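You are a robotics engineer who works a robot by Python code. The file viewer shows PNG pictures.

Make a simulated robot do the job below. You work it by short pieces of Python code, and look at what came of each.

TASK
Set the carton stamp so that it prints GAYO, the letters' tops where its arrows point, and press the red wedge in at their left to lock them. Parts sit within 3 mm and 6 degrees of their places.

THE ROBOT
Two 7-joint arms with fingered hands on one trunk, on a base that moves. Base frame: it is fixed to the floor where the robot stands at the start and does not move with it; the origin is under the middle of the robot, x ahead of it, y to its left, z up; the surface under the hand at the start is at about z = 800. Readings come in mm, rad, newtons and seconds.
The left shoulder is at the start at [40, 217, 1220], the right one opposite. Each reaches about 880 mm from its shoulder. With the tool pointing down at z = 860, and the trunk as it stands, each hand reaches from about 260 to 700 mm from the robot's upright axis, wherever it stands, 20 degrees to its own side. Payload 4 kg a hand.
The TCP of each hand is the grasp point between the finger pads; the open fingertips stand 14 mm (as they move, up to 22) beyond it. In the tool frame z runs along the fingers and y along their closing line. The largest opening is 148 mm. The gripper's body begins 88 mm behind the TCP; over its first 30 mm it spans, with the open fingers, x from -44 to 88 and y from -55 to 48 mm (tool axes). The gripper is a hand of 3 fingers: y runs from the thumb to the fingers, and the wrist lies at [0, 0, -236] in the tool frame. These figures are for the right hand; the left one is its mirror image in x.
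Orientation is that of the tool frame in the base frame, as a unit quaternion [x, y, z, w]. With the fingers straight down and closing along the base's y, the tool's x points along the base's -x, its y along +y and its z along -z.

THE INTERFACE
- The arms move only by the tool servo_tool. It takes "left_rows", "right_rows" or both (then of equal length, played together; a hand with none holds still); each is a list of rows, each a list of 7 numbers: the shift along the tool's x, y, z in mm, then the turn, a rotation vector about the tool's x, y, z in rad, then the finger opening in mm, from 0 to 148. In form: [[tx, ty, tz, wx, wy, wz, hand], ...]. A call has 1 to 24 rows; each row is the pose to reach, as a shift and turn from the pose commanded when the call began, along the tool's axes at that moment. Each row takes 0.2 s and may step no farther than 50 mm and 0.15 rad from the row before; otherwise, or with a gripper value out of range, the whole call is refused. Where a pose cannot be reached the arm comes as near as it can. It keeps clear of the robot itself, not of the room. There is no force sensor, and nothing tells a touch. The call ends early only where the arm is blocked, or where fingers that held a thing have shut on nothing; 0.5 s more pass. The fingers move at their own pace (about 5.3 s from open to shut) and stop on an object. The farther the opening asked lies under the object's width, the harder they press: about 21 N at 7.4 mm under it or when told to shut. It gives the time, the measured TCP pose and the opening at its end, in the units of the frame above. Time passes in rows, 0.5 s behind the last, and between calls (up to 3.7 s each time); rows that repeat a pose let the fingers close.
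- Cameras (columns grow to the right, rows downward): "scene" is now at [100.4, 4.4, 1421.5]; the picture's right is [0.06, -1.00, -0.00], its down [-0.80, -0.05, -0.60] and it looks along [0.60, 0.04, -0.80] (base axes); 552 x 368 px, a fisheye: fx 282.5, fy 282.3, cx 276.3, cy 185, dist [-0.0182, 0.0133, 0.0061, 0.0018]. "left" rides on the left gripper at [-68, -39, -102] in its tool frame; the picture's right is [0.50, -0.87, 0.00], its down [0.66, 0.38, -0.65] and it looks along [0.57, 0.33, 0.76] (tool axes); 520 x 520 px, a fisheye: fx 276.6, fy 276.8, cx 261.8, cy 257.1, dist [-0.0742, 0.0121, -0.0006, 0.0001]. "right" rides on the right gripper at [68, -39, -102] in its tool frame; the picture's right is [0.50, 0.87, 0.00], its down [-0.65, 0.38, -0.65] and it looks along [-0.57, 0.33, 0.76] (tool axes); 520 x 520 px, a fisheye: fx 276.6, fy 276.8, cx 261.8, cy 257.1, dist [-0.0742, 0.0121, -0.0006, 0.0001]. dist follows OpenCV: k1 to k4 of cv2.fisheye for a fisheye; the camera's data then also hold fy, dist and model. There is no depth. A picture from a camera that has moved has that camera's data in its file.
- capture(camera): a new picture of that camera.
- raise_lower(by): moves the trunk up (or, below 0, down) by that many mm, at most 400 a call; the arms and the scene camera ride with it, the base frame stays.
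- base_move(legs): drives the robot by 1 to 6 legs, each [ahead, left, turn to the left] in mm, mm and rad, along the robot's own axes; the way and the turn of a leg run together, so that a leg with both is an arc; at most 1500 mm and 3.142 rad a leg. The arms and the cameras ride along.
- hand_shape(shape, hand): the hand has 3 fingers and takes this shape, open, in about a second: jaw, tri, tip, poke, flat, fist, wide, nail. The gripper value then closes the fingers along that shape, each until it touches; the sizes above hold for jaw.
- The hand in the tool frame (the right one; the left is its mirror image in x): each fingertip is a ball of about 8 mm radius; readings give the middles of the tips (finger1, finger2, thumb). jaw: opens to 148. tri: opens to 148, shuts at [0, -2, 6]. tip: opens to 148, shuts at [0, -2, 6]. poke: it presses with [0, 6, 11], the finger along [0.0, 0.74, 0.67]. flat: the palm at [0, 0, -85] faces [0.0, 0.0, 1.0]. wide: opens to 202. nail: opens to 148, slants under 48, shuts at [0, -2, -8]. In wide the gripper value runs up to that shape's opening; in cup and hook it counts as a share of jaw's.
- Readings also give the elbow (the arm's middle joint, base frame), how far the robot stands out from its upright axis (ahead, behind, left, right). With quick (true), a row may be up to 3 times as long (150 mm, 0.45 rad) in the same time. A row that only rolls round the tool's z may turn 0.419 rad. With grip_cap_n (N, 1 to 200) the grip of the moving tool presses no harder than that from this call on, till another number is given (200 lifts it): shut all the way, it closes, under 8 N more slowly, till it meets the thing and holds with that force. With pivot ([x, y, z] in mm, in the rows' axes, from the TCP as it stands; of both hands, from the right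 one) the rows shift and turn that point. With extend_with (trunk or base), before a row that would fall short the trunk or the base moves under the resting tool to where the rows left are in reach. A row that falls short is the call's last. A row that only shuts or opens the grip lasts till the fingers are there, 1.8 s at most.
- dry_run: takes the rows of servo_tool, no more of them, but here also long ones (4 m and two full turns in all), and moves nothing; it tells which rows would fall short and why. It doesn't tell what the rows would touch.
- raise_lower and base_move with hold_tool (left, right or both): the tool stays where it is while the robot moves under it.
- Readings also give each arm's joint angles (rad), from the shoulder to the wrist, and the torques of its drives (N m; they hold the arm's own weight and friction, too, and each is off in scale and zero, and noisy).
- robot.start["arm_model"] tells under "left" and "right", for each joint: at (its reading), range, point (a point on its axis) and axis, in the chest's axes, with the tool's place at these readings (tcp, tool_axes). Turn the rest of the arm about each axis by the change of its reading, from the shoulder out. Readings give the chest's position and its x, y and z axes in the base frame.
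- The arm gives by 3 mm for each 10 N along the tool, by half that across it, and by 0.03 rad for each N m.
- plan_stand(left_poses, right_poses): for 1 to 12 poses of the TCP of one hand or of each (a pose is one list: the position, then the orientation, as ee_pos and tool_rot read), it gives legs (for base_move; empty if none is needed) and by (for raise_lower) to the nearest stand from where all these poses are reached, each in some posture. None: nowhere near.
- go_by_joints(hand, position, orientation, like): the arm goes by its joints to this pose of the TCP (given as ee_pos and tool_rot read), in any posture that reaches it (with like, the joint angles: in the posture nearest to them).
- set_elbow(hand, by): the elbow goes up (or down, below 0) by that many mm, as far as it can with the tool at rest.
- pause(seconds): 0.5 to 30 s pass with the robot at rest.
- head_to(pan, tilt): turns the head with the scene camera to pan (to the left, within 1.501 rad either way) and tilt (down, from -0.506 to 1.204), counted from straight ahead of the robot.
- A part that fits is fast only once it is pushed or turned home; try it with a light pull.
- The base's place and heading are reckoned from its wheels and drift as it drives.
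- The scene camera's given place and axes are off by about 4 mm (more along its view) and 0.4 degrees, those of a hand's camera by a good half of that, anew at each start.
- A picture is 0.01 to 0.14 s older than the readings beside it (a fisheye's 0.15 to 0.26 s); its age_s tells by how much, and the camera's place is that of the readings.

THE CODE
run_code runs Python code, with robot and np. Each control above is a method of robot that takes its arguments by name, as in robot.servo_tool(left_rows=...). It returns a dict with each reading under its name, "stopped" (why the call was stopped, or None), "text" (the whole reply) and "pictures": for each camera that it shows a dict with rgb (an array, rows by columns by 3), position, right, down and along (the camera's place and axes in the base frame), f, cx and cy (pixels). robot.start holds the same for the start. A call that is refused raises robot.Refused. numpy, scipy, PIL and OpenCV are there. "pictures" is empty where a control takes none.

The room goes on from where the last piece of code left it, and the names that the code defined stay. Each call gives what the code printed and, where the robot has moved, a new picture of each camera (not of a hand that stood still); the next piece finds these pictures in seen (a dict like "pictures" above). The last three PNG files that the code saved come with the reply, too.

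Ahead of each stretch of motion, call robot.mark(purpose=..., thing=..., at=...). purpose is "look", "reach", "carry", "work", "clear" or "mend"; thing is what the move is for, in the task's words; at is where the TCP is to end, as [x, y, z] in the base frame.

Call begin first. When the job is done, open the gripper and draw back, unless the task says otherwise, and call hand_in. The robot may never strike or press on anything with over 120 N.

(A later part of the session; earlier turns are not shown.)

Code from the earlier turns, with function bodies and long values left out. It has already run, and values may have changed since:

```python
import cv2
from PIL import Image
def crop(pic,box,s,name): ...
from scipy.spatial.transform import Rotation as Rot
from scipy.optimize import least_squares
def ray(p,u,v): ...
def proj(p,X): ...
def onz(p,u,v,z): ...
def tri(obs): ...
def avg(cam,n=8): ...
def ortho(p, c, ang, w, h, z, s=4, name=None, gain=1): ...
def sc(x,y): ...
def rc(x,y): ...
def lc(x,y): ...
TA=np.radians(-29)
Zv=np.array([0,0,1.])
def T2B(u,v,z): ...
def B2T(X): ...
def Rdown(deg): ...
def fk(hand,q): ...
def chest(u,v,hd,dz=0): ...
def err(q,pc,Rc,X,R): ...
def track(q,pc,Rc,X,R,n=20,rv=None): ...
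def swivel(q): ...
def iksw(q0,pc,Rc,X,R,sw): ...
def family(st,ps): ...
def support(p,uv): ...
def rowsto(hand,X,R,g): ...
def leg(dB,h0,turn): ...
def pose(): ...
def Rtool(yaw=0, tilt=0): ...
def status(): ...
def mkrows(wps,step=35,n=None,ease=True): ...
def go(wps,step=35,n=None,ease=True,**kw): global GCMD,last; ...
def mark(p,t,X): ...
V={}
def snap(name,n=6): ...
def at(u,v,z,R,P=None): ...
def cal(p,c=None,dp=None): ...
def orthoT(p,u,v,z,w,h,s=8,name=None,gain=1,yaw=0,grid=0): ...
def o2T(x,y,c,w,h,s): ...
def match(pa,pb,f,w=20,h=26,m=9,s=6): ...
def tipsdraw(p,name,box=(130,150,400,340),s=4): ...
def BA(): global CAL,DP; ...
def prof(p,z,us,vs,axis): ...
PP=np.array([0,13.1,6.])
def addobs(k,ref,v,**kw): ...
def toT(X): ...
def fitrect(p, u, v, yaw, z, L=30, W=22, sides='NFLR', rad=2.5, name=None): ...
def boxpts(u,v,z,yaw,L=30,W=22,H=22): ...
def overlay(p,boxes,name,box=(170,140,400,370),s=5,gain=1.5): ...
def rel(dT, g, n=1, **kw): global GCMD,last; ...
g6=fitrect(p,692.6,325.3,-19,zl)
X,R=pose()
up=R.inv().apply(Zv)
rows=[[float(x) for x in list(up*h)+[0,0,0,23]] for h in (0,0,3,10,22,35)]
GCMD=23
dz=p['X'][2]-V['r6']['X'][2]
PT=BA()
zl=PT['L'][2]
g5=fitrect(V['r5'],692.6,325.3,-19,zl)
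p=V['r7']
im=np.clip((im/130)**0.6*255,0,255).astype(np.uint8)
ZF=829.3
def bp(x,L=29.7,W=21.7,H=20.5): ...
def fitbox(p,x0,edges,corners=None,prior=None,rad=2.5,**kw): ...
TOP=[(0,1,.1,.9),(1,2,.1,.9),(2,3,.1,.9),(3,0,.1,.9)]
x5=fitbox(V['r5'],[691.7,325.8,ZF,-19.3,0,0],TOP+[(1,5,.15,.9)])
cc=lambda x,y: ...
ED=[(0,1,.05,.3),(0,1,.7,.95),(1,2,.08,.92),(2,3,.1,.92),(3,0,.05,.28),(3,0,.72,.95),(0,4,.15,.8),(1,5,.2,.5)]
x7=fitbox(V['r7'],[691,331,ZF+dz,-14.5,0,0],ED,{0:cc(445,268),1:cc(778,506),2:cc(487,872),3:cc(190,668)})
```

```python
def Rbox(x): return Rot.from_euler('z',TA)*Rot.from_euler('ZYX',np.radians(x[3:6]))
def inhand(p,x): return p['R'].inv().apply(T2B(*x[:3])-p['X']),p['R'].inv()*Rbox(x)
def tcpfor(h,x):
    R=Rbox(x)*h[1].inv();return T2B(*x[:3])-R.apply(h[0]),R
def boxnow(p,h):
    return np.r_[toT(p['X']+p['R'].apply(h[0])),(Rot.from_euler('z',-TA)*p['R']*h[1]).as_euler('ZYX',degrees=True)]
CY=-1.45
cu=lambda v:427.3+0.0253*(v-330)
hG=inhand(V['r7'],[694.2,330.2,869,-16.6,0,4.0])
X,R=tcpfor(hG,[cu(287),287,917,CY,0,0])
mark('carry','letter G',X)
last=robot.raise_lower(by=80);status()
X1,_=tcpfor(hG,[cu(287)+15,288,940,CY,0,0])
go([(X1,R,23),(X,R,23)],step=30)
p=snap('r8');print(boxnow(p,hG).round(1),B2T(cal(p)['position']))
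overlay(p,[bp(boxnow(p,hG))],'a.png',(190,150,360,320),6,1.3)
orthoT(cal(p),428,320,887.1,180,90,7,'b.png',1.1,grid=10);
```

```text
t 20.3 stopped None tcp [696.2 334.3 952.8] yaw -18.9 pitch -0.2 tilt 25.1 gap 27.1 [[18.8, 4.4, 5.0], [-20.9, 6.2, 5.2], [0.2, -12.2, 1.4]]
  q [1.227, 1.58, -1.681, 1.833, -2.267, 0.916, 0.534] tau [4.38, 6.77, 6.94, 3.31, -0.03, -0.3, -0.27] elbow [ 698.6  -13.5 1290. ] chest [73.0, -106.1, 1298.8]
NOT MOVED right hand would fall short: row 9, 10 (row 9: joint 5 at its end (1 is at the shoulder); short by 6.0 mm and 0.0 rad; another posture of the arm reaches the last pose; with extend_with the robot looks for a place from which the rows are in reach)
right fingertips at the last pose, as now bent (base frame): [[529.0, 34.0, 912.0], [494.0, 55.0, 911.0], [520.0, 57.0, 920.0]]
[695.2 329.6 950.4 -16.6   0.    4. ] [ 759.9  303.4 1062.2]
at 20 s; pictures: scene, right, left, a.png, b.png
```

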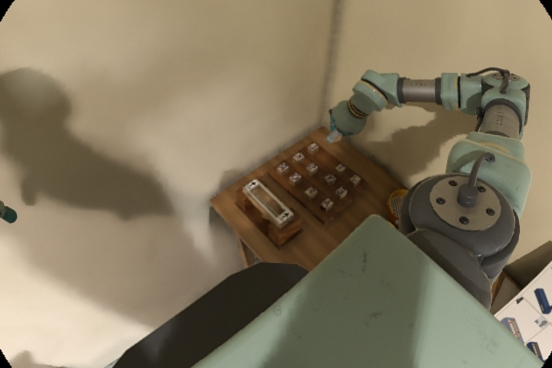

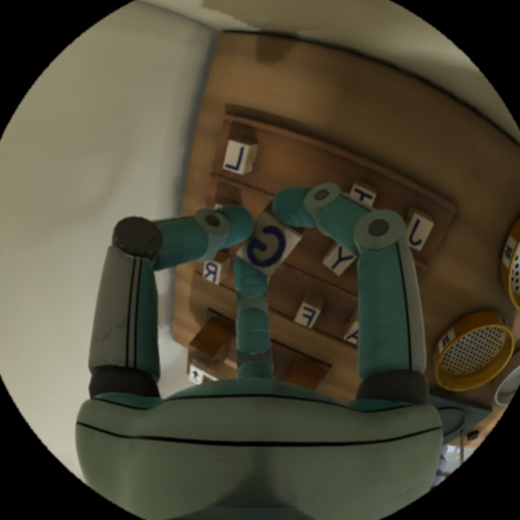

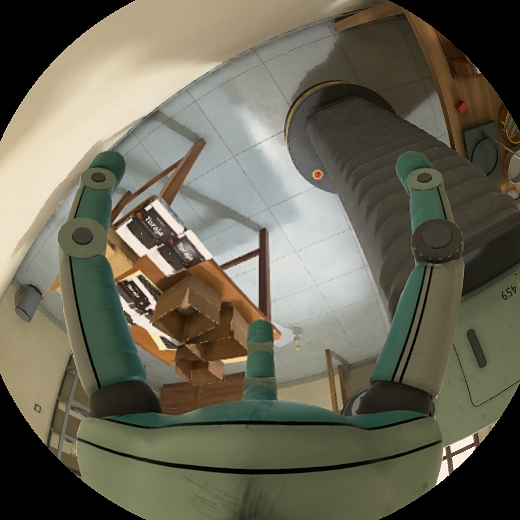

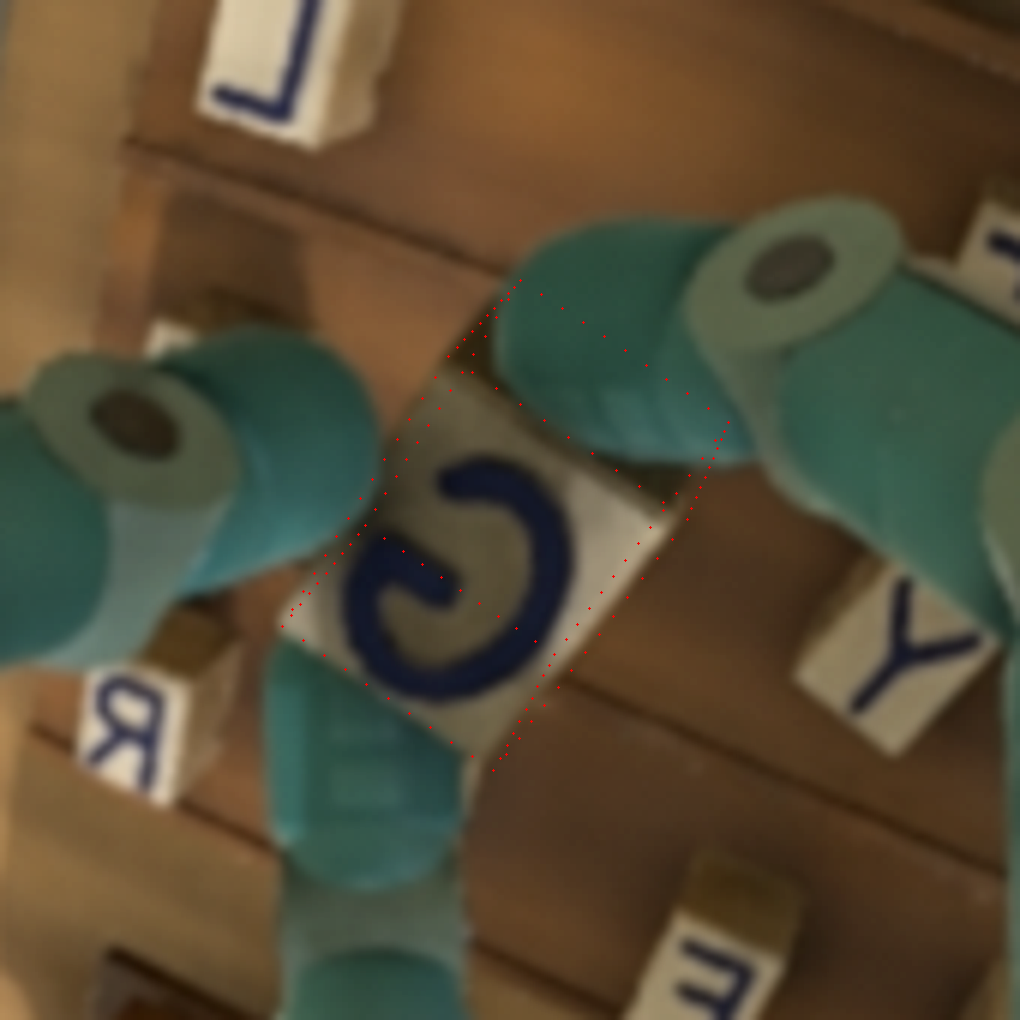

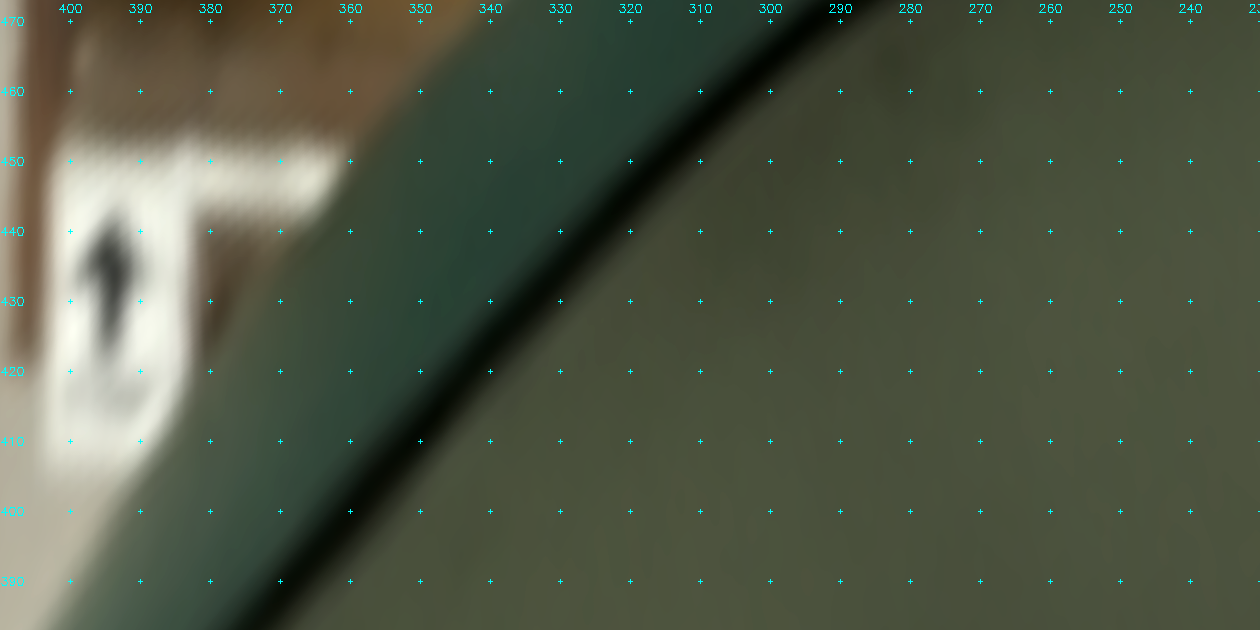

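```python
def chestnow():
    return np.array(last['chest position']),Rot.from_matrix(np.array(last['chest axes']).T).as_matrix()
def errR(q,pc,Rc,X,R):
    t,Rm,_=fk('right',q);return np.r_[(Rc.T@(X-pc)-t)/300,Rot.from_matrix(Rc.T@R.as_matrix()@Rm.T).as_rotvec()]
def fam(X,R,dT=(0,0,0),zs=(60,20,-20,-60,-100,-140,-180)):
    pc,Rc=chestnow();pc=pc+T2B(*dT);q=np.array(last['right_joint angles'])
    for z in zs:
        s=least_squares(lambda q:np.r_[errR(q,pc,Rc,X,R),(fk('right',q)[2][3][2]-z)/300],q,method='lm',max_nfev=400)
        if s.cost<1e-8:q=s.x;print('  ',z,q.round(2),B2T(pc+Rc@fk('right',q)[2][3]))
print(B2T(X));fam(X,R)
print('O place');fam(X+T2B(2,66,-15),R)
print('wedge');fam(T2B(372,155,815),Rtool(26,0))
print('wedge, back 60');fam(T2B(372,155,815),Rtool(26,0),(0,-60,0))
print('G place, back 60');fam(X,R,(0,-60,0))
print('G place, trunk -50');fam(X,R,(0,0,-50))
```

```text
[426.  291.9 919.1]
   60 [-29.51   0.79  28.55   2.41  -3.09   1.06   1.88] [ 594.2  222.1 1357.2]
   20 [-29.64   0.98  28.81   2.41  -2.98   1.18   1.55] [ 633.7  180.1 1317.3]
   -20 [-29.85   1.11  29.12   2.41  -2.94   1.31   1.3 ] [ 654.9  145.  1277.4]
   -60 [-30.17   1.19  29.52   2.41  -2.94   1.44   1.08] [ 664.7  114.1 1237.5]
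   -100 [-30.56   1.2   29.99   2.41  -2.96   1.57   0.88] [ 665.5   86.6 1197.5]
   -140 [-30.9    1.15  30.41   2.41  -3.01   1.71   0.68] [ 658.3   62.  1157.6]
   -180 [-31.13   1.06  30.72   2.41  -3.08   1.86   0.48] [ 643.4   40.4 1117.7]
O place
   60 [-35.82   0.72  34.91   2.18  -2.87   0.85   1.84] [ 573.1  242.4 1357.2]
   20 [-35.95   0.89  35.17   2.18  -2.78   1.01   1.5 ] [ 613.   207.3 1317.2]
   -20 [-36.14   1.01  35.46   2.18  -2.76   1.16   1.25] [ 635.3  177.4 1277.3]
   -60 [-36.4    1.08  35.8    2.18  -2.78   1.3    1.04] [ 646.4  150.8 1237.4]
   -100 [-36.69   1.1   36.18   2.18  -2.82   1.45   0.85] [ 648.7  126.9 1197.4]
   -140 [-36.97   1.07  36.54   2.18  -2.89   1.59   0.66] [ 643.1  105.3 1157.5]
   -180 [-37.2    0.99  36.85   2.18  -2.97   1.74   0.46] [ 629.6   86.  1117.6]
wedge
   -60 [ 17.16   2.49 -18.43   2.36  -3.     1.1    1.4 ] [ 552.5  258.5 1237.2]
   -100 [ 16.94   2.26 -18.06   2.36  -2.93   1.31   0.98] [ 606.9  192.6 1197.3]
   -140 [ 16.63   2.14 -17.64   2.36  -2.94   1.5    0.67] [ 629.3  133.6 1157.4]
   -180 [ 16.26   2.12 -17.17   2.36  -3.01   1.7    0.38] [ 632.4   78.8 1117.6]
wedge, back 60
   -20 [-1.55  2.6   0.36  2.22 -2.78  0.83  1.45] [ 519.2  226.6 1277.1]
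   -60 [-1.71  2.38  0.67  2.22 -2.69  1.07  1.03] [ 579.   176.1 1237.2]
   -100 [-1.93  2.24  0.99  2.22 -2.7   1.29  0.75] [ 608.6  130.4 1197.3]
   -140 [-2.2   2.17  1.36  2.22 -2.76  1.49  0.51] [ 621.3   87.5 1157.4]
   -180 [-2.5   2.17  1.74  2.22 -2.86  1.68  0.28] [ 620.8   46.8 1117.5]
G place, back 60
   60 [-16.96   0.79  16.12   2.23  -2.82   0.92   1.71] [ 589.9  166.4 1357.2]
   20 [-17.1    0.94  16.37   2.23  -2.76   1.07   1.42] [ 622.9  134.9 1317.3]
   -20 [-17.3    1.05  16.67   2.23  -2.75   1.22   1.19] [ 641.7  107.6 1277.3]
   -60 [-17.57   1.1   17.02   2.23  -2.78   1.37   1.  ] [ 650.6   83.3 1237.4]
   -100 [-17.87   1.11  17.4    2.23  -2.83   1.52   0.81] [ 651.3   61.4 1197.5]
   -140 [-18.15   1.07  17.75   2.23  -2.9    1.67   0.63] [ 644.6   41.7 1157.5]
   -180 [-18.36   1.    18.05   2.23  -2.99   1.82   0.43] [ 630.4   24.2 1117.6]
G place, trunk -50
   60 [-23.15   1.01  22.48   2.49  -2.83   1.19   1.48] [ 639.1  164.3 1307.3]
   20 [-23.33   1.13  22.74   2.49  -2.8    1.33   1.26] [ 658.7  138.2 1267.4]
   -20 [-23.62   1.21  23.11   2.49  -2.81   1.48   1.08] [ 669.   115.6 1227.4]
   -60 [-23.99   1.24  23.56   2.49  -2.84   1.62   0.9 ] [ 671.9   95.8 1187.5]
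   -100 [-24.37   1.21  24.     2.49  -2.89   1.77   0.72] [ 668.2   78.5 1147.6]
   -140 [-24.64   1.14  24.35   2.49  -2.96   1.93   0.54] [ 657.9   63.5 1107.6]
   -180 [-24.81   1.03  24.6    2.49  -3.07   2.11   0.33] [ 640.8   51.1 1067.7]
at 20 s; pictures: none, as the robot has not moved
```

```python
X,R=tcpfor(hG,[cu(287),287,919,CY,0,0])
mark('carry','letter G',X)
last=robot.base_move(legs=[[-100,0,0]]);status();print(last['robot x, y, heading'])
if go([(X1,R,23),(X,R,23)],step=30):
    p=snap('r9');print(boxnow(p,hG).round(1),B2T(cal(p)['position']))
    overlay(p,[bp(boxnow(p,hG))],'a.png',(190,150,360,320),6,1.3)
    orthoT(cal(p),428,320,887.1,180,90,7,'b.png',1.1,grid=10);
```

```text
t 22.3 stopped None tcp [692.8 240.5 951.2] yaw -18.5 pitch 0.2 tilt 25.0 gap 27.2 [[18.1, 6.6, 4.9], [-21.2, 7.0, 5.1], [0.6, -11.7, 0.4]]
  q [1.227, 1.578, -1.679, 1.836, -2.276, 0.922, 0.536] tau [4.31, 6.99, 6.74, 3.37, -0.09, -0.47, -0.22] elbow [ 692.4 -110.8 1286.7] chest [25.7, -186.8, 1300.6]
[20.4, -195.5, 1.04]
t 25.6 stopped None tcp [425.5 288.  922.6] yaw -3.8 pitch -0.1 tilt 21.2 gap 26.1 [[18.9, 4.3, 4.3], [-20.6, 6.5, 5.4], [-0.5, -13.2, 1.7]]
  q [1.197, 1.084, -1.67, 2.133, -2.723, 1.389, 0.876] tau [7.85, 4.63, 5.99, 4.92, -0.18, -0.39, -0.23] elbow [ 642.4   49.9 1226.7] chest [21.6, -190.1, 1300.5]
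[425.7 283.1 920.5  -1.5   0.1   0.1] [ 496.6  281.7 1032.7]
at 26 s; pictures: scene, right, left, a.png, b.png
```

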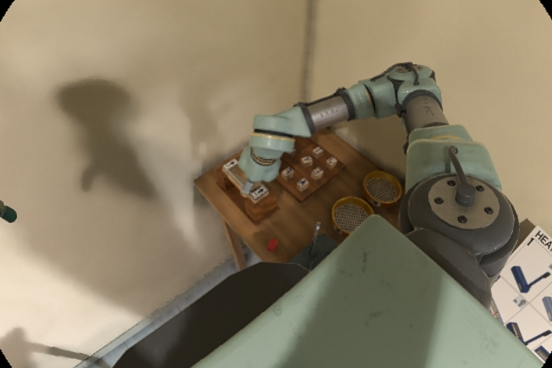

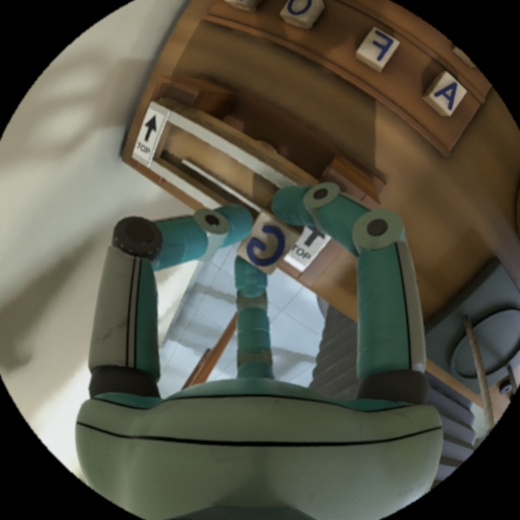

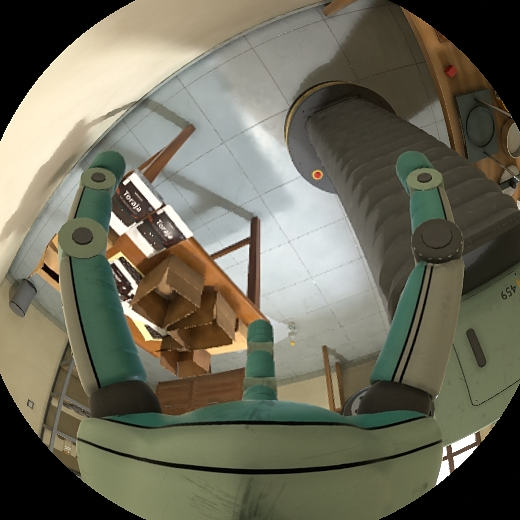

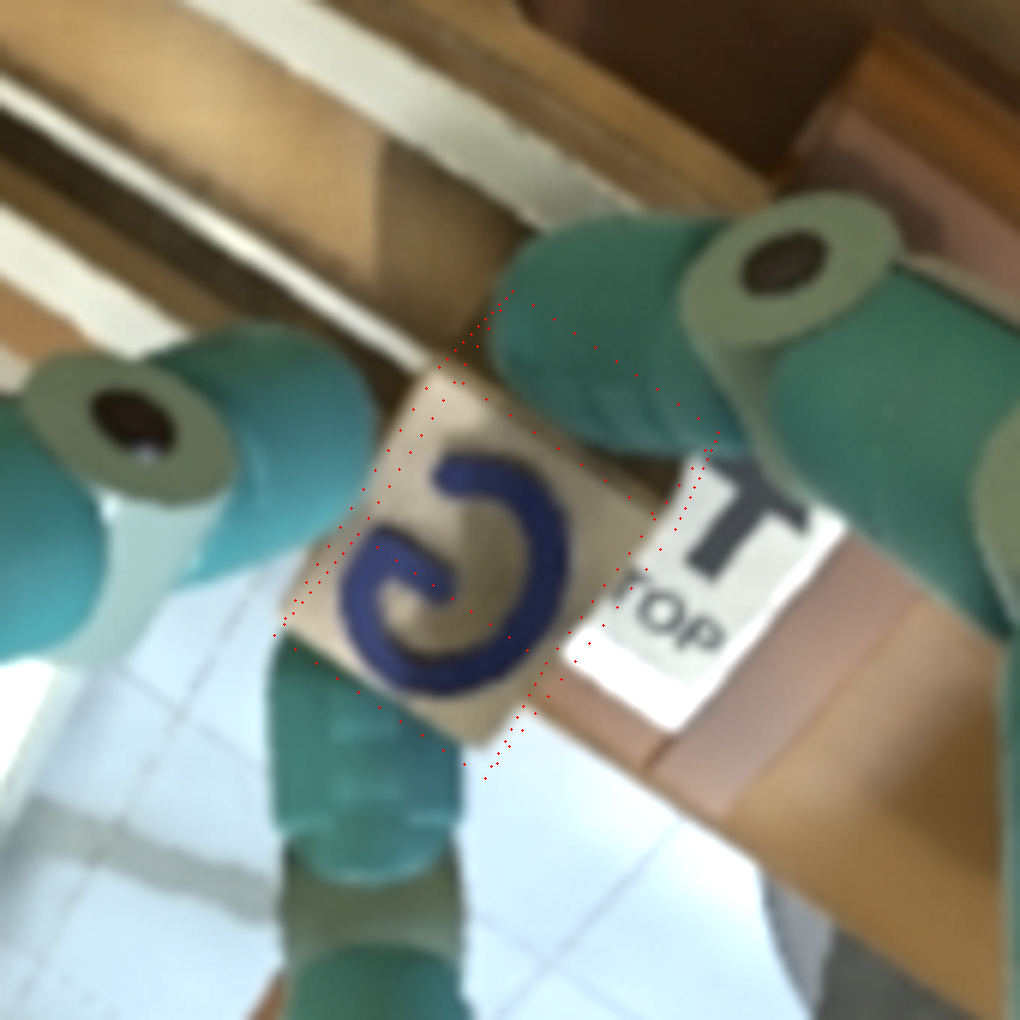

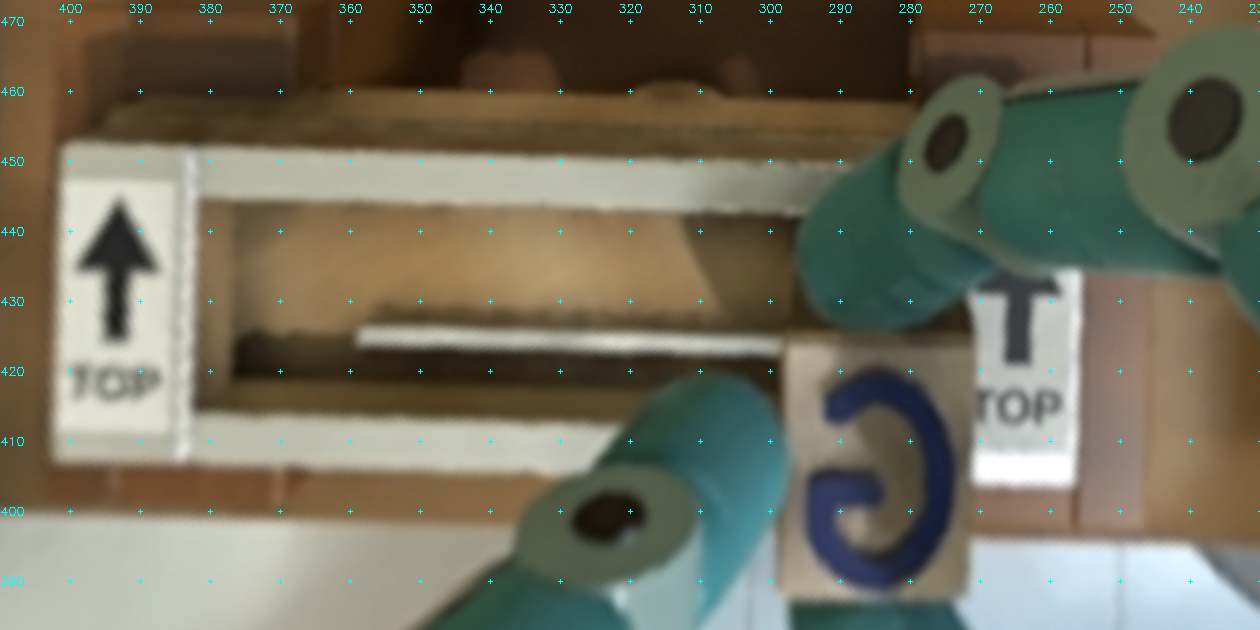

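```python
def samp(p,X,ch=None,img=None):
    m=proj(cal(p),X).astype(np.float32);sh=m.shape[:-1];m=m.reshape(1,-1,2) if m.ndim==2 else m
    o=cv2.remap(p['rgb'].astype(np.float32) if img is None else img,m[...,0],m[...,1],cv2.INTER_CUBIC)
    return o.reshape(sh+o.shape[2:])
from scipy.ndimage import map_coordinates,gaussian_filter
def sampf(p,img,X):
    m=proj(cal(p),X);return map_coordinates(img,[m[...,1],m[...,0]],order=1)
def glyphimg(p):
    a=p['rgb'].astype(float);return gaussian_filter((a[...,2]-a[...,0])/(a[...,2]+a[...,0]+5),.6)
def grid(L,W,d=.35):
    a,b=np.meshgrid(np.arange(-L/2,L/2,d),np.arange(-W/2,W/2,d),indexing='ij');return np.stack([a.ravel(),b.ravel(),0*a.ravel()],1)
def place(x,Q): return T2B(*x[:3])+Rbox(x).apply(Q)
def glyphfit(pr,xr,p,x0,prior=(10,10,10,10,1,3)):
    Q=grid(27,19)+[0,0,1.7];t=sampf(pr,glyphimg(pr),place(xr,Q));t=(t-t.mean())/t.std();img=glyphimg(p);x0=np.array(x0,float)
    def r(x):
        s=sampf(p,img,place(x,Q));s=(s-s.mean())/s.std();return np.r_[(s-t)*1.0,(x-x0)/prior]
    s=least_squares(lambda d:r(x0+d-100),np.full(6,100.),diff_step=5e-4);x=x0+s.x-100
    print('glyph',x.round(2),'rms',round(float(np.sqrt(np.mean(s.fun**2))),3));return x
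xr5=[691.6,325.9,ZF,-19.3,0,0]
p=V['r9'];x0=boxnow(p,hG)
xa=glyphfit(V['r5'],xr5,p,x0,(10,10,10,10,.01,.01));xb=glyphfit(V['r5'],xr5,p,x0,(10,10,10,10,3,3))
glyphfit(V['r5'],xr5,V['r6'],[693.2,326,ZF,-18.2,0,0],(10,10,10,10,3,3))
glyphfit(V['r5'],xr5,V['r4'],[692,327,ZF,-18.8,0,0],(10,10,10,10,3,3))
for k in ('r6','r9'): print(k,'finger mid',B2T(V[k]['X']+V[k]['R'].apply(V[k]['tips'][:2].mean(0))))
def edges1(p,x,a0,a1,bs,axis):
    s=np.arange(a0,a1,.1);A,B=np.meshgrid(s,bs,indexing='ij')
    Q=np.stack([A,B,0*A] if axis==0 else [B,A,0*A],-1).reshape(-1,3)
    f=sampf(p,(p['rgb'].astype(float)[...,2]/255)**1.0,place(x,Q)).reshape(A.shape).mean(1)
    g=gaussian_filter(np.gradient(f),2)*10
    return [(round(s[i],1),round(g[i],2)) for i in range(1,len(s)-1) if abs(g[i])>abs(g[i-1]) and abs(g[i])>=abs(g[i+1]) and abs(g[i])>.035]
for k,z in (('r9',885.7),('r2',887.1)):
    xs=[427.6,329,z,CY,0,0];print(k)
    for b in (45,10): print(' across at',b,edges1(V[k],xs,-27,27,np.arange(b-4,b+4,.3),0))
    print(' along',edges1(V[k],xs,-80,80,np.arange(-1,2,.3)+1,1))
```

```text
glyph [424.89 284.1  917.35  -2.51   0.12   0.14] rms 0.264
glyph [426.39 284.11 919.65  -2.37  -2.71   1.47] rms 0.249
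glyph [694.83 326.69 830.72 -17.83  -0.66   0.87] rms 0.117
glyph [692.31 327.21 829.23 -19.17  -0.71  -0.25] rms 0.156
r6 finger mid [693.1 326.6 825.1]
r9 finger mid [424.4 284.8 916.1]
r9
 across at 45 [(np.float64(-23.2), np.float64(0.19)), (np.float64(-15.8), np.float64(-0.21)), (np.float64(-10.6), np.float64(-0.06)), (np.float64(-4.0), np.float64(0.07)), (np.float64(15.3), np.float64(0.22)), (np.float64(22.7), np.float64(-0.25))]
 across at 10 [(np.float64(-23.1), np.float64(0.2)), (np.float64(-15.8), np.float64(-0.24)), (np.float64(-10.7), np.float64(-0.05)), (np.float64(-5.3), np.float64(0.28)), (np.float64(-2.6), np.float64(-0.25)), (np.float64(0.4), np.float64(0.07)), (np.float64(15.4), np.float64(0.17)), (np.float64(22.6), np.float64(-0.28))]
 along [(np.float64(-73.7), np.float64(0.34)), (np.float64(-72.1), np.float64(-0.09)), (np.float64(-66.5), np.float64(-0.3)), (np.float64(-62.8), np.float64(0.28)), (np.float64(-57.8), np.float64(-0.3)), (np.float64(-52.8), np.float64(0.04)), (np.float64(-34.8), np.float64(-0.06)), (np.float64(-31.8), np.float64(0.04)), (np.float64(-21.3), np.float64(0.04)), (np.float64(54.3), np.float64(0.23)), (np.float64(56.2), np.float64(-0.06)), (np.float64(57.7), np.float64(0.07)), (np.float64(63.9), np.float64(-0.27)), (np.float64(67.1), np.float64(0.27)), (np.float64(74.1), np.float64(-0.23))]
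r2
 across at 45 [(np.float64(-22.7), np.float64(0.18)), (np.float64(-15.7), np.float64(-0.23)), (np.float64(-3.5), np.float64(0.06)), (np.float64(15.7), np.float64(0.22)), (np.float64(23.0), np.float64(-0.25))]
 across at 10 [(np.float64(-22.8), np.float64(0.17)), (np.float64(-15.8), np.float64(-0.24)), (np.float64(-10.7), np.float64(-0.05)), (np.float64(-5.3), np.float64(0.28)), (np.float64(-2.3), np.float64(-0.24)), (np.float64(0.3), np.float64(0.04)), (np.float64(15.7), np.float64(0.21)), (np.float64(22.8), np.float64(-0.29))]
 along [(np.float64(-75.7), np.float64(0.23)), (np.float64(-67.9), np.float64(-0.2)), (np.float64(-64.7), np.float64(0.2)), (np.float64(-59.3), np.float64(0.04)), (np.float64(-55.8), np.float64(-0.26)), (np.float64(52.9), np.float64(0.24)), (np.float64(61.8), np.float64(-0.29)), (np.float64(65.2), np.float64(0.29)), (np.float64(72.5), np.float64(-0.26))]
at 26 s; pictures: none, as the robot has not moved
```

```python
ZR=886.0;VC=329.4;UC=427.4;HB=21.5
cu=lambda v:UC+0.0253*(v-VC)
def byF(v,du,dz,th,H=None,L=30):
    H=H or HB
    x=np.array([0,0,0,CY,th,0.]);a=np.radians(CY)
    F=T2B(cu(v)+(15.7+du)*np.cos(a),v+(15.7+du)*np.sin(a),ZR+dz)
    x[:3]=toT(F-Rbox(x).apply([L/2,0,-H]));return x
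hG=inhand(V['r9'],[425.6,284.15,918.4,-1.8,0,0.5])
vG=275.1+11+2.0
w=lambda h,x,g:tcpfor(h,x)+(g,)
mark('carry','letter G',tcpfor(hG,byF(286.2,-.7,-9.5,0))[0])
if go([w(hG,byF(vG,-2.3,5,8),23),w(hG,byF(vG,-2.3,-2.1,8),23)],step=5):
    p=snap('r10');print(boxnow(p,hG).round(1),byF(vG,-2.3,-2.1,8).round(1),B2T(cal(p)['position']))
    overlay(p,[bp(boxnow(p,hG),H=HB)],'a.png',(190,150,360,320),6,1.5)
    orthoT(cal(p),428,320,ZR,180,90,7,'b.png',1.3,grid=10)
    glyphfit(V['r9'],[425.6,284.15,918.4,-1.8,0,0.5],p,boxnow(p,hG),(10,10,10,10,1,1))
    for b in (45,10): print(' across at',b,np.array(edges1(p,[UC,VC,ZR,CY,0,0],-27,27,np.arange(b-4,b+4,.3),0)).tolist())
    print(' along',np.array(edges1(p,[UC,VC,ZR,CY,0,0],-80,80,np.arange(0,3,.3),1)).tolist())
```

```text
t 26.7 stopped None tcp [429.3 294.3 911.8] yaw -3.8 pitch -8.1 tilt 20.8 gap 26.1 [[18.9, 4.3, 4.3], [-20.6, 6.5, 5.4], [-0.5, -13.2, 1.7]]
  q [1.127, 1.14, -1.602, 2.053, -2.543, 1.154, 0.841] tau [7.02, 5.94, 6.01, 5.02, -0.12, -0.35, -0.21] elbow [ 653.1   28.  1222. ] chest [21.2, -190.1, 1300.5]
[428.8 290.5 907.6  -1.7   8.    0.3] [427.9 288.1 907.3  -1.4   8.    0. ] [ 514.2  288.6 1012.4]
glyph [427.67 290.59 909.42  -1.94   7.88  -0.28] rms 0.091
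 across at 45 [[-26.3, 0.15], [-18.9, -0.17], [-11.7, -0.07], [-4.8, 0.08], [12.3, 0.2], [19.8, -0.25]]
 across at 10 [[-25.9, 0.05], [-23.7, 0.06], [-18.9, -0.2], [-11.6, -0.05], [-6.8, 0.26], [-3.9, -0.23], [-0.4, 0.06], [12.5, 0.18], [19.8, -0.28]]
 along [[-72.8, 0.24], [-70.0, -0.12], [-65.6, -0.16], [-61.9, 0.15], [-57.6, 0.07], [-56.0, 0.22], [-54.0, -0.44], [-52.1, 0.04], [-51.0, -0.04], [-25.7, -0.06], [-17.2, 0.04], [55.7, 0.23], [57.6, -0.07], [59.1, 0.05], [61.0, -0.12], [61.7, -0.12], [63.0, -0.04], [65.2, -0.13], [68.4, 0.13], [72.9, 0.14], [75.7, -0.22]]
at 27 s; pictures: scene, right, a.png, b.png
```

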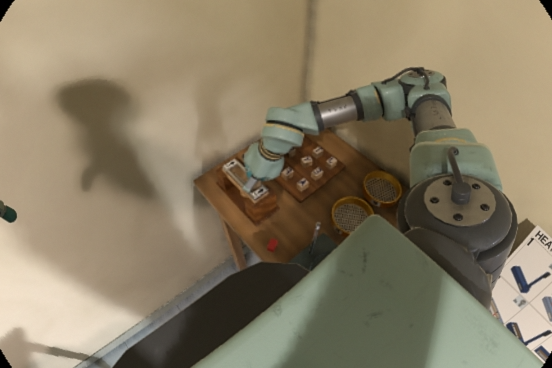

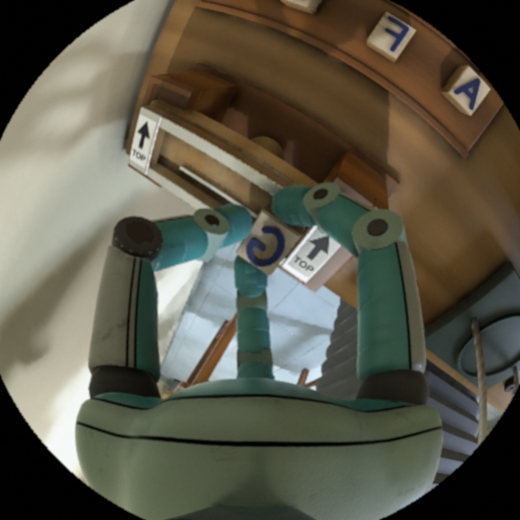

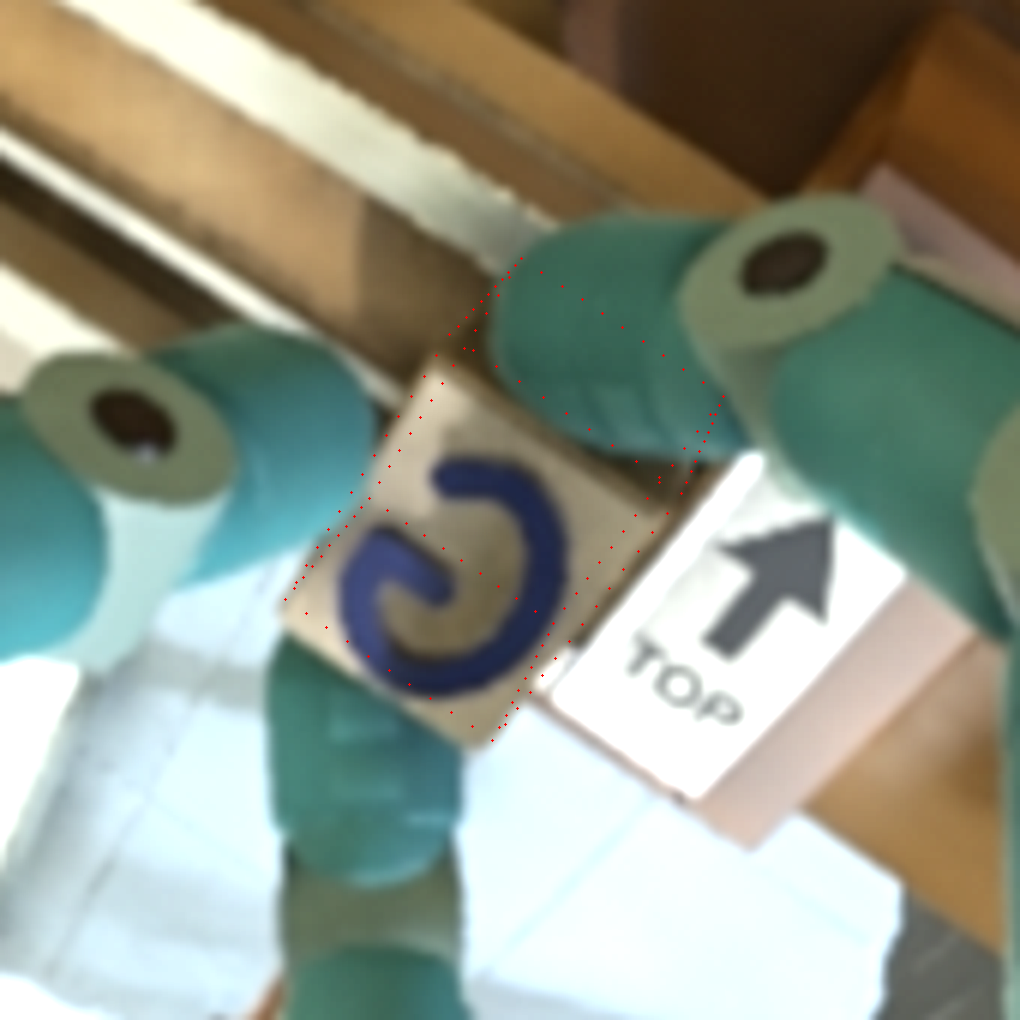

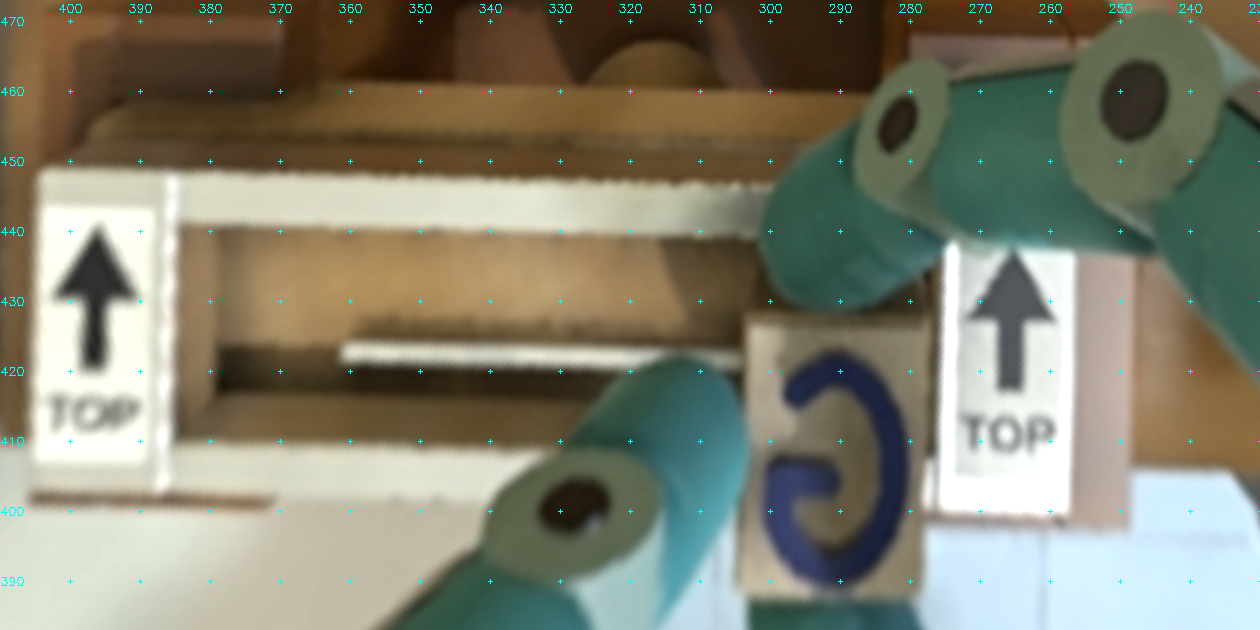

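```python
r=robot.capture(camera='right');print(r['text']);print(B2T(r['pictures']['right']['position']),B2T(V['r10']['position']))
MC=None
for k in V:
    p=V[k];M=Rot.from_matrix(np.stack([p['right'],p['down'],p['along']],1))
    print(k,p['R'].inv().apply(p['position']-p['X']).round(1),(p['R'].inv()*M).as_euler('ZYX',degrees=True).round(2))
for v in ('r9','r10'):
    for k in ('A','F','aL'):
        uv,mx,d=match(V['r2'],V[v],PT[k],m=6,**({'w':14} if k=='aL' else {}));print(v,k,round(mx,2),d.round(1))
Image.fromarray(np.vstack([orthoT(cal(V[k]),435,320,868,200,90,6,None,1.5,grid=10) for k in ('r9','r10')])).save('a.png')
```

```text
taken
[ 511.5  290.4 1010.3] [ 511.5  290.4 1010.3]
r1 [  68.1  -40.6 -101.7] [ 59.99  -0.07 -40.84]
r2 [  68.2  -39.8 -100.7] [ 60.02   0.   -40.99]
r3 [  68.2  -39.3 -101.5] [ 59.98   0.01 -40.8 ]
r4 [  69.4  -39.1 -101.7] [ 60.06  -0.1  -40.91]
r5 [  68.4  -40.7 -100.3] [ 60.06   0.04 -40.91]
r6 [  67.7  -40.5 -102. ] [ 60.    -0.13 -40.85]
r7 [  68.7  -39.2 -102.3] [ 59.81  -0.09 -40.9 ]
r8 [  67.4  -39.3 -100. ] [ 59.94   0.   -40.96]
r9 [  68.6  -39.1 -100.5] [ 59.93  -0.09 -40.81]
r10 [  67.5  -40.  -101.5] [ 59.98   0.12 -41.03]
r9 A 0.95 [-0.7  2.   0. ]
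r9 F 0.92 [-0.7  1.7  0. ]
r9 aL 1.0 [0.3 1.  0. ]
r10 A 0.96 [-3.3  3.7  0. ]
r10 F 0.9 [-3.3  3.2  0. ]
r10 aL 1.0 [-3.   3.2  0. ]
at 27 s; pictures: a.png
```

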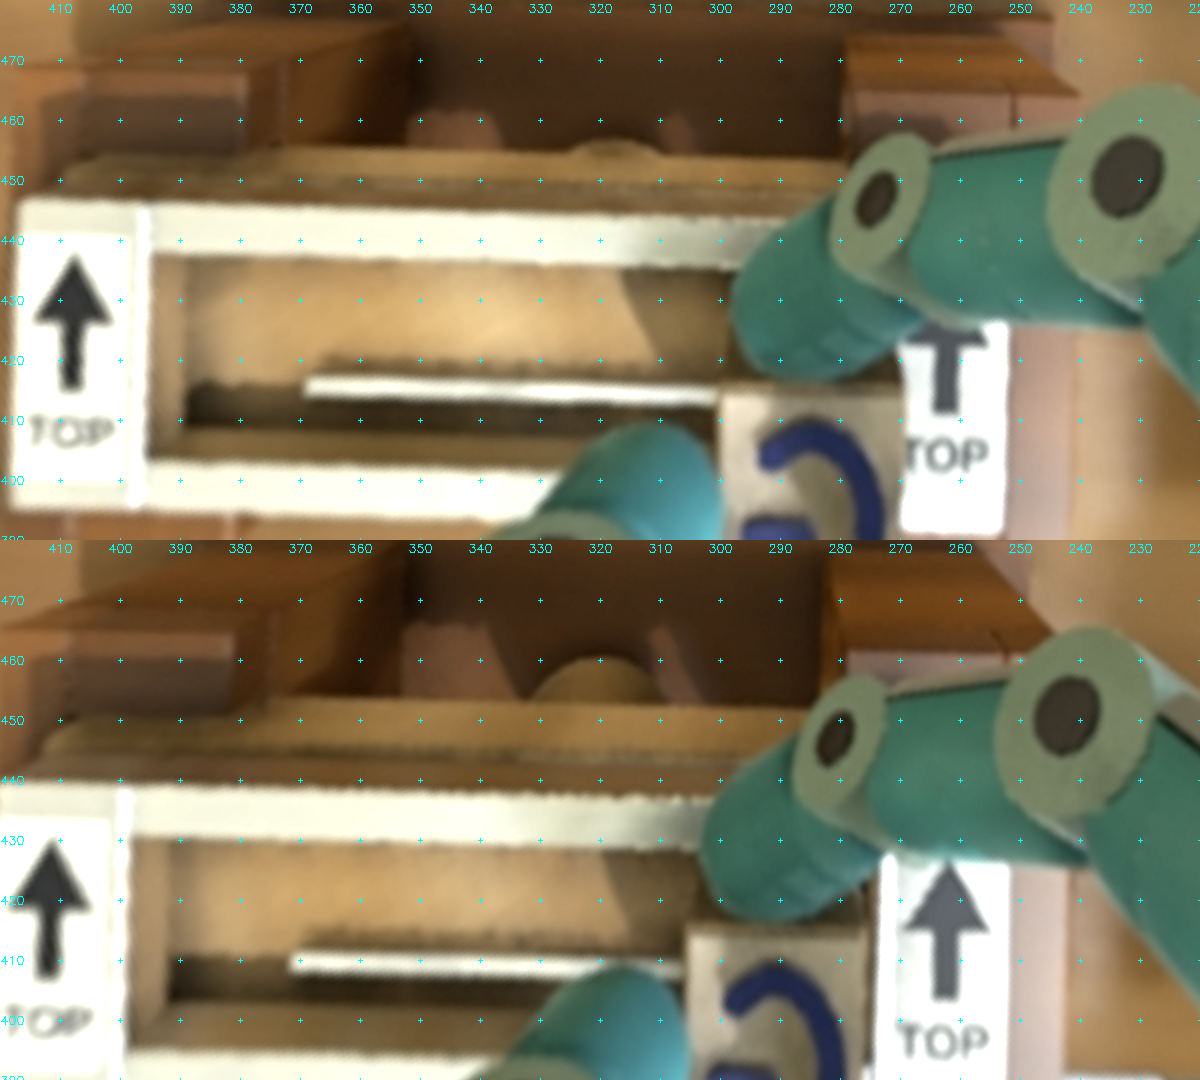

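```python
CT=np.array([68.1,-39.6,-101.5]);CR=Rot.from_euler('ZYX',[60,0,-40.9],degrees=True)
def setpose(p,X,R):
    q=dict(p);q['X']=X;q['R']=R;q['position']=X+R.apply(CT);q['right'],q['down'],q['along']=(R*CR).as_matrix().T;return q
XS=[UC,VC,ZR,CY,0,0]
SE=[]  # point, normal toward the bright side
for b in np.arange(-50,51,2.5):
    for a,s in ((15.65,1),(22.85,-1),(-15.65,-1),(-22.85,1)): SE.append(([a,b,0],[s,0,0]))
for a in np.arange(-13,13.1,1):
    for b,s in ((54.2,1),(74,-1),(-54.2,-1),(-74,1)): SE.append(([a,b,0],[0,s,0]))
for a in np.arange(-3,3.6,.5):
    for b in (65,-65): SE+= [([a,b+1.7,0.2],[0,1,0]),([a,b-1.7,0.2],[0,-1,0])]
SP=place(XS,np.array([e[0] for e in SE]));SN=Rbox(XS).apply([e[1] for e in SE]);ST=np.cross(SN,Zv)
def locate(p,h=None,others=(),d0=(0,0,0),name=None,dims={}):
    M=Rot.from_matrix(np.stack([p['right'],p['down'],p['along']],1))*CR.inv()
    R=Rot.from_rotvec((M*p['R'].inv()).as_rotvec()/2)*p['R'];X=(p['X']+p['position']-R.apply(CT))/2+T2B(*d0)
    a=p['rgb'].astype(float);mask=((a[...,1]-a[...,0])>0.12*a[...,1]+3).astype(np.uint8)
    q=setpose(p,X,R)
    for B in ([bp(boxnow(q,h),**dims)] if h is not None else [])+[bp(o,H=11) for o in others]:
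        cv2.fillConvexPoly(mask,cv2.convexHull(proj(cal(q),B).round().astype(np.int32)),1)
    mask=cv2.dilate(mask,np.ones((7,7),np.uint8));img=gaussian_filter(a[...,2]/255,.5)
    mk=lambda d:setpose(p,X+d[:3],Rot.from_rotvec(d[3:])*R);d=np.zeros(6)
    for rad in (5,3,2,2):
        c=cal(mk(d));m=proj(c,SP);t=proj(c,SP+ST*.1)-m;t/=np.linalg.norm(t,axis=1)[:,None];n=np.stack([-t[:,1],t[:,0]],1)
        n*=np.sign(((proj(c,SP+SN*.1)-m)*n).sum(1))[:,None]
        s=np.arange(-rad,rad+.01,.1);Q=m[:,None]+s[None,:,None]*n[:,None]
        f=lambda Q:map_coordinates(img,[Q[...,1],Q[...,0]],order=3)
        g=f(Q+.6*n[:,None])-f(Q-.6*n[:,None]);i=g.argmax(1);k=np.arange(len(m));e=Q[k,i]
        ei=np.clip(e.round().astype(int),0,519)
        ok=(g[k,i]>.06)&(i>0)&(i<len(s)-1)&(mask[ei[:,1],ei[:,0]]==0)
        sol=least_squares(lambda d:np.r_[((proj(cal(mk(d)),SP[ok])-e[ok])*n[ok]).sum(1)/.5,d[:3]/20,np.tile(d[3:]/.004,40)],d,loss='cauchy',x_scale=[1,1,1,.01,.01,.01]);d=sol.x
    print('locate shift',toT(d[:3]).round(2),np.degrees(toT(d[3:])).round(2),'n',ok.sum(),'med res',round(float(np.median(np.abs(sol.fun[:ok.sum()])))*.5,2))
    return mk(d)
q9=locate(V['r9'],hG);q10=locate(V['r10'],hG,d0=(2,-1,0));q2=locate(V['r2'])
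sh=toT(cal(q9)['position']-cal(V['r9'])['position'])
xa=glyphfit(V['r5'],xr5,q9,boxnow(q9,hG),(10,10,10,10,.01,.01))
xa10=glyphfit(V['r5'],xr5,q10,boxnow(q10,inhand(q9,xa)),(10,10,10,10,.01,.01))
print(boxnow(q10,inhand(q9,xa)).round(2),sh)
hG=inhand(q9,np.r_[xa[:3]+[.6,0,1.0],-1.8,0,.5])
def report(q,h,L=30,W=21.7,H=None):
    x=boxnow(q,h);B=bp(x,L=L,W=W,H=H or HB)[4:];S=Rbox(XS).inv().apply(B-T2B(*XS[:3]))
    print('box',x.round(2),'bottom corners in stamp axes (FL,FR,NR,NL)',S.round(1).tolist())
report(q9,hG);report(q10,hG)
overlay(q10,[bp(boxnow(q10,hG),H=HB)],'a.png',(190,150,360,320),6,1.5)
```

```text
locate shift [0.49 0.12 0.01] [ 0.   -0.    0.01] n 243 med res 0.2
locate shift [ 0.38 -0.52 -0.39] [-0.01 -0.   -0.01] n 230 med res 0.2
locate shift [-0.26  1.85 -1.42] [ 0.01 -0.    0.02] n 328 med res 0.1
glyph [425.15 284.2  918.15  -2.46  -0.03   0.56] rms 0.261
glyph [429.46 289.11 907.83  -2.53   8.     0.13] rms 0.264
[429.73 289.04 907.85  -2.4    8.     0.12] [0.19308165 0.164879   0.5850647 ]
box [425.75 284.2  919.15  -1.8    0.     0.5 ] bottom corners in stamp axes (FL,FR,NR,NL) [[14.6, -34.3, 11.7], [14.4, -56.0, 11.6], [-15.6, -55.8, 11.6], [-15.4, -34.1, 11.7]]
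box [430.47 289.04 908.75  -1.74   8.04   0.16] bottom corners in stamp axes (FL,FR,NR,NL) [[16.0, -29.4, -0.6], [15.9, -51.1, -0.7], [-13.8, -51.0, 3.5], [-13.7, -29.3, 3.6]]
at 27 s; pictures: a.png
```

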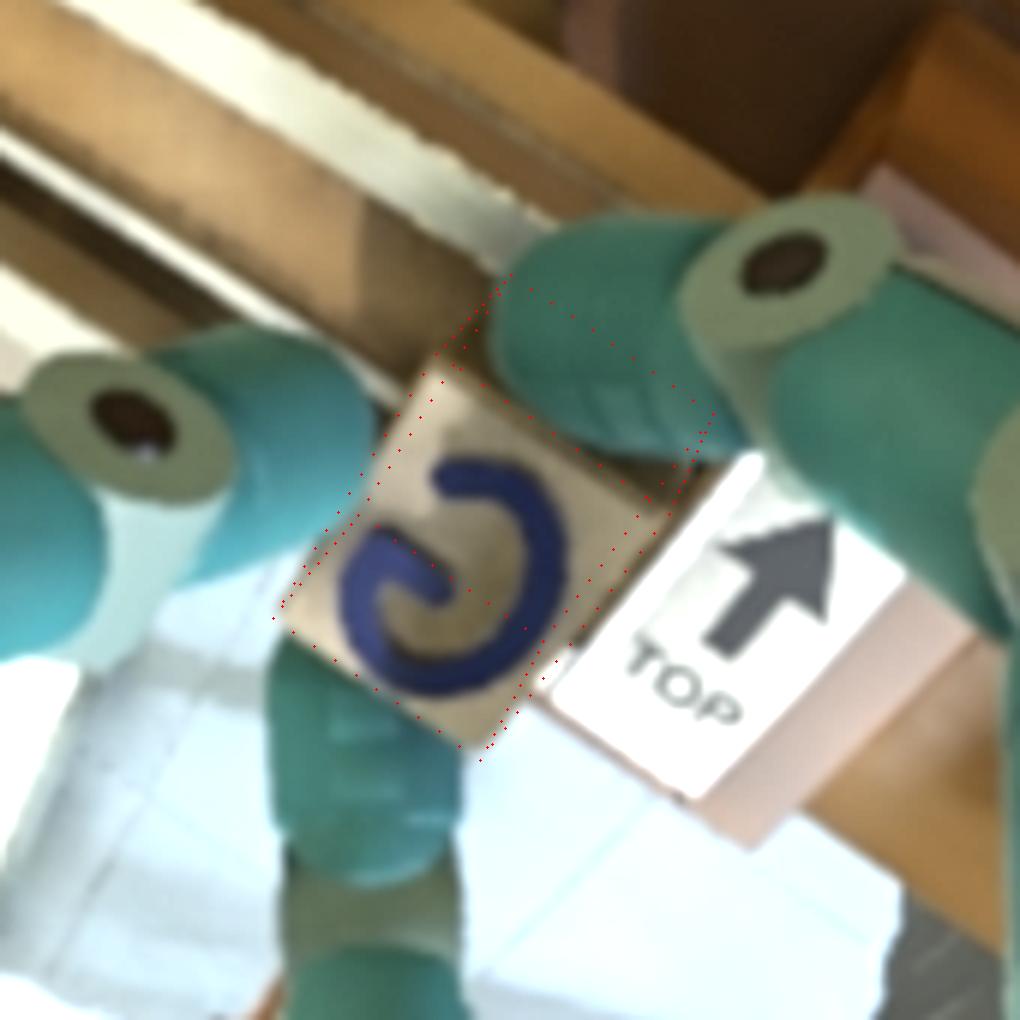

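```python
BASE=None
def pose():
    if BASE is not None: return BASE
    return np.array(last['right_ee_pos'],float),Rot.from_quat(last['right_tool_rot'])
def gofrom(q,wps,step=35,n=None,ease=True,raw=False,**kw):
    global BASE,last,GCMD,CMD
    X0,R0_=(q['X'],q['R']) if isinstance(q,dict) else q
    if raw: rows=[[float(x) for x in np.r_[R0_.inv().apply(X-X0),(R0_.inv()*R).as_rotvec(),g]] for X,R,g in wps]
    else:
        BASE=(X0,R0_)
        try: rows=mkrows(wps,step,n,ease)
        finally: BASE=None
    d=robot.dry_run(right_rows=rows)['text']
    if not d.startswith('every row'): print('NOT MOVED',d);return False
    last=robot.servo_tool(right_rows=rows,**kw);GCMD=rows[-1][6];CMD=(wps[-1][0],wps[-1][1]);status();return True
def look(name,h=None,others=(),dims={}):
    p=snap(name);q=locate(p,h,others,dims=dims);V[name+'q']=q
    print('located - commanded',toT(q['X']-CMD[0]).round(2),np.degrees(toT((q['R']*CMD[1].inv()).as_rotvec())).round(2));return q
xG10=boxnow(q10,hG)
wps=[w(hG,byF(288.3,-1.2,-1.2,8),23),w(hG,byF(288,-1.2,-2.2,8),23),w(hG,byF(288,0,-2.4,6),23),w(hG,byF(287.8,0,-2.8,3),23),w(hG,byF(287.6,0,-3.3,0),23),w(hG,byF(287.4,-.4,-5,0),23)]
if gofrom(q10,wps,raw=True):
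    q=look('r11',hG);report(q,hG)
    glyphfit(q10,xG10,q,boxnow(q,hG),(10,10,10,10,2,2))
    overlay(q,[bp(boxnow(q,hG),H=HB)],'a.png',(190,150,360,320),6,1.5)
    orthoT(cal(q),428,320,ZR,180,90,7,'b.png',1.3,grid=10)
```

```text
t 28.5 stopped None tcp [425.4 291.5 906.3] yaw -3.5 pitch -0.2 tilt 20.7 gap 26.7 [[20.3, 5.0, 5.3], [-20.6, 6.5, 5.4], [0.2, -13.9, 3.4]]
  q [1.19, 1.061, -1.7, 2.086, -2.714, 1.34, 0.885] tau [7.8, 3.37, 5.35, 5.3, 0.15, -0.15, -0.3] elbow [ 635.5   52.4 1222.2] chest [21.5, -190.3, 1300.2]
locate shift [ 0.67 -0.72 -0.45] [-0. -0.  0.] n 239 med res 0.19
located - commanded [-1.31  0.13  0.03] [-0.04  0.04  0.07]
box [425.33 287.52 902.54  -1.38   0.04  -0.04] bottom corners in stamp axes (FL,FR,NR,NL) [[14.0, -31.1, -5.0], [14.0, -52.8, -5.0], [-16.0, -52.8, -4.9], [-16.0, -31.1, -5.0]]
glyph [425.62 287.77 902.48  -1.13   1.11   0.65] rms 0.107
at 29 s; pictures: scene, right, a.png, b.png
```

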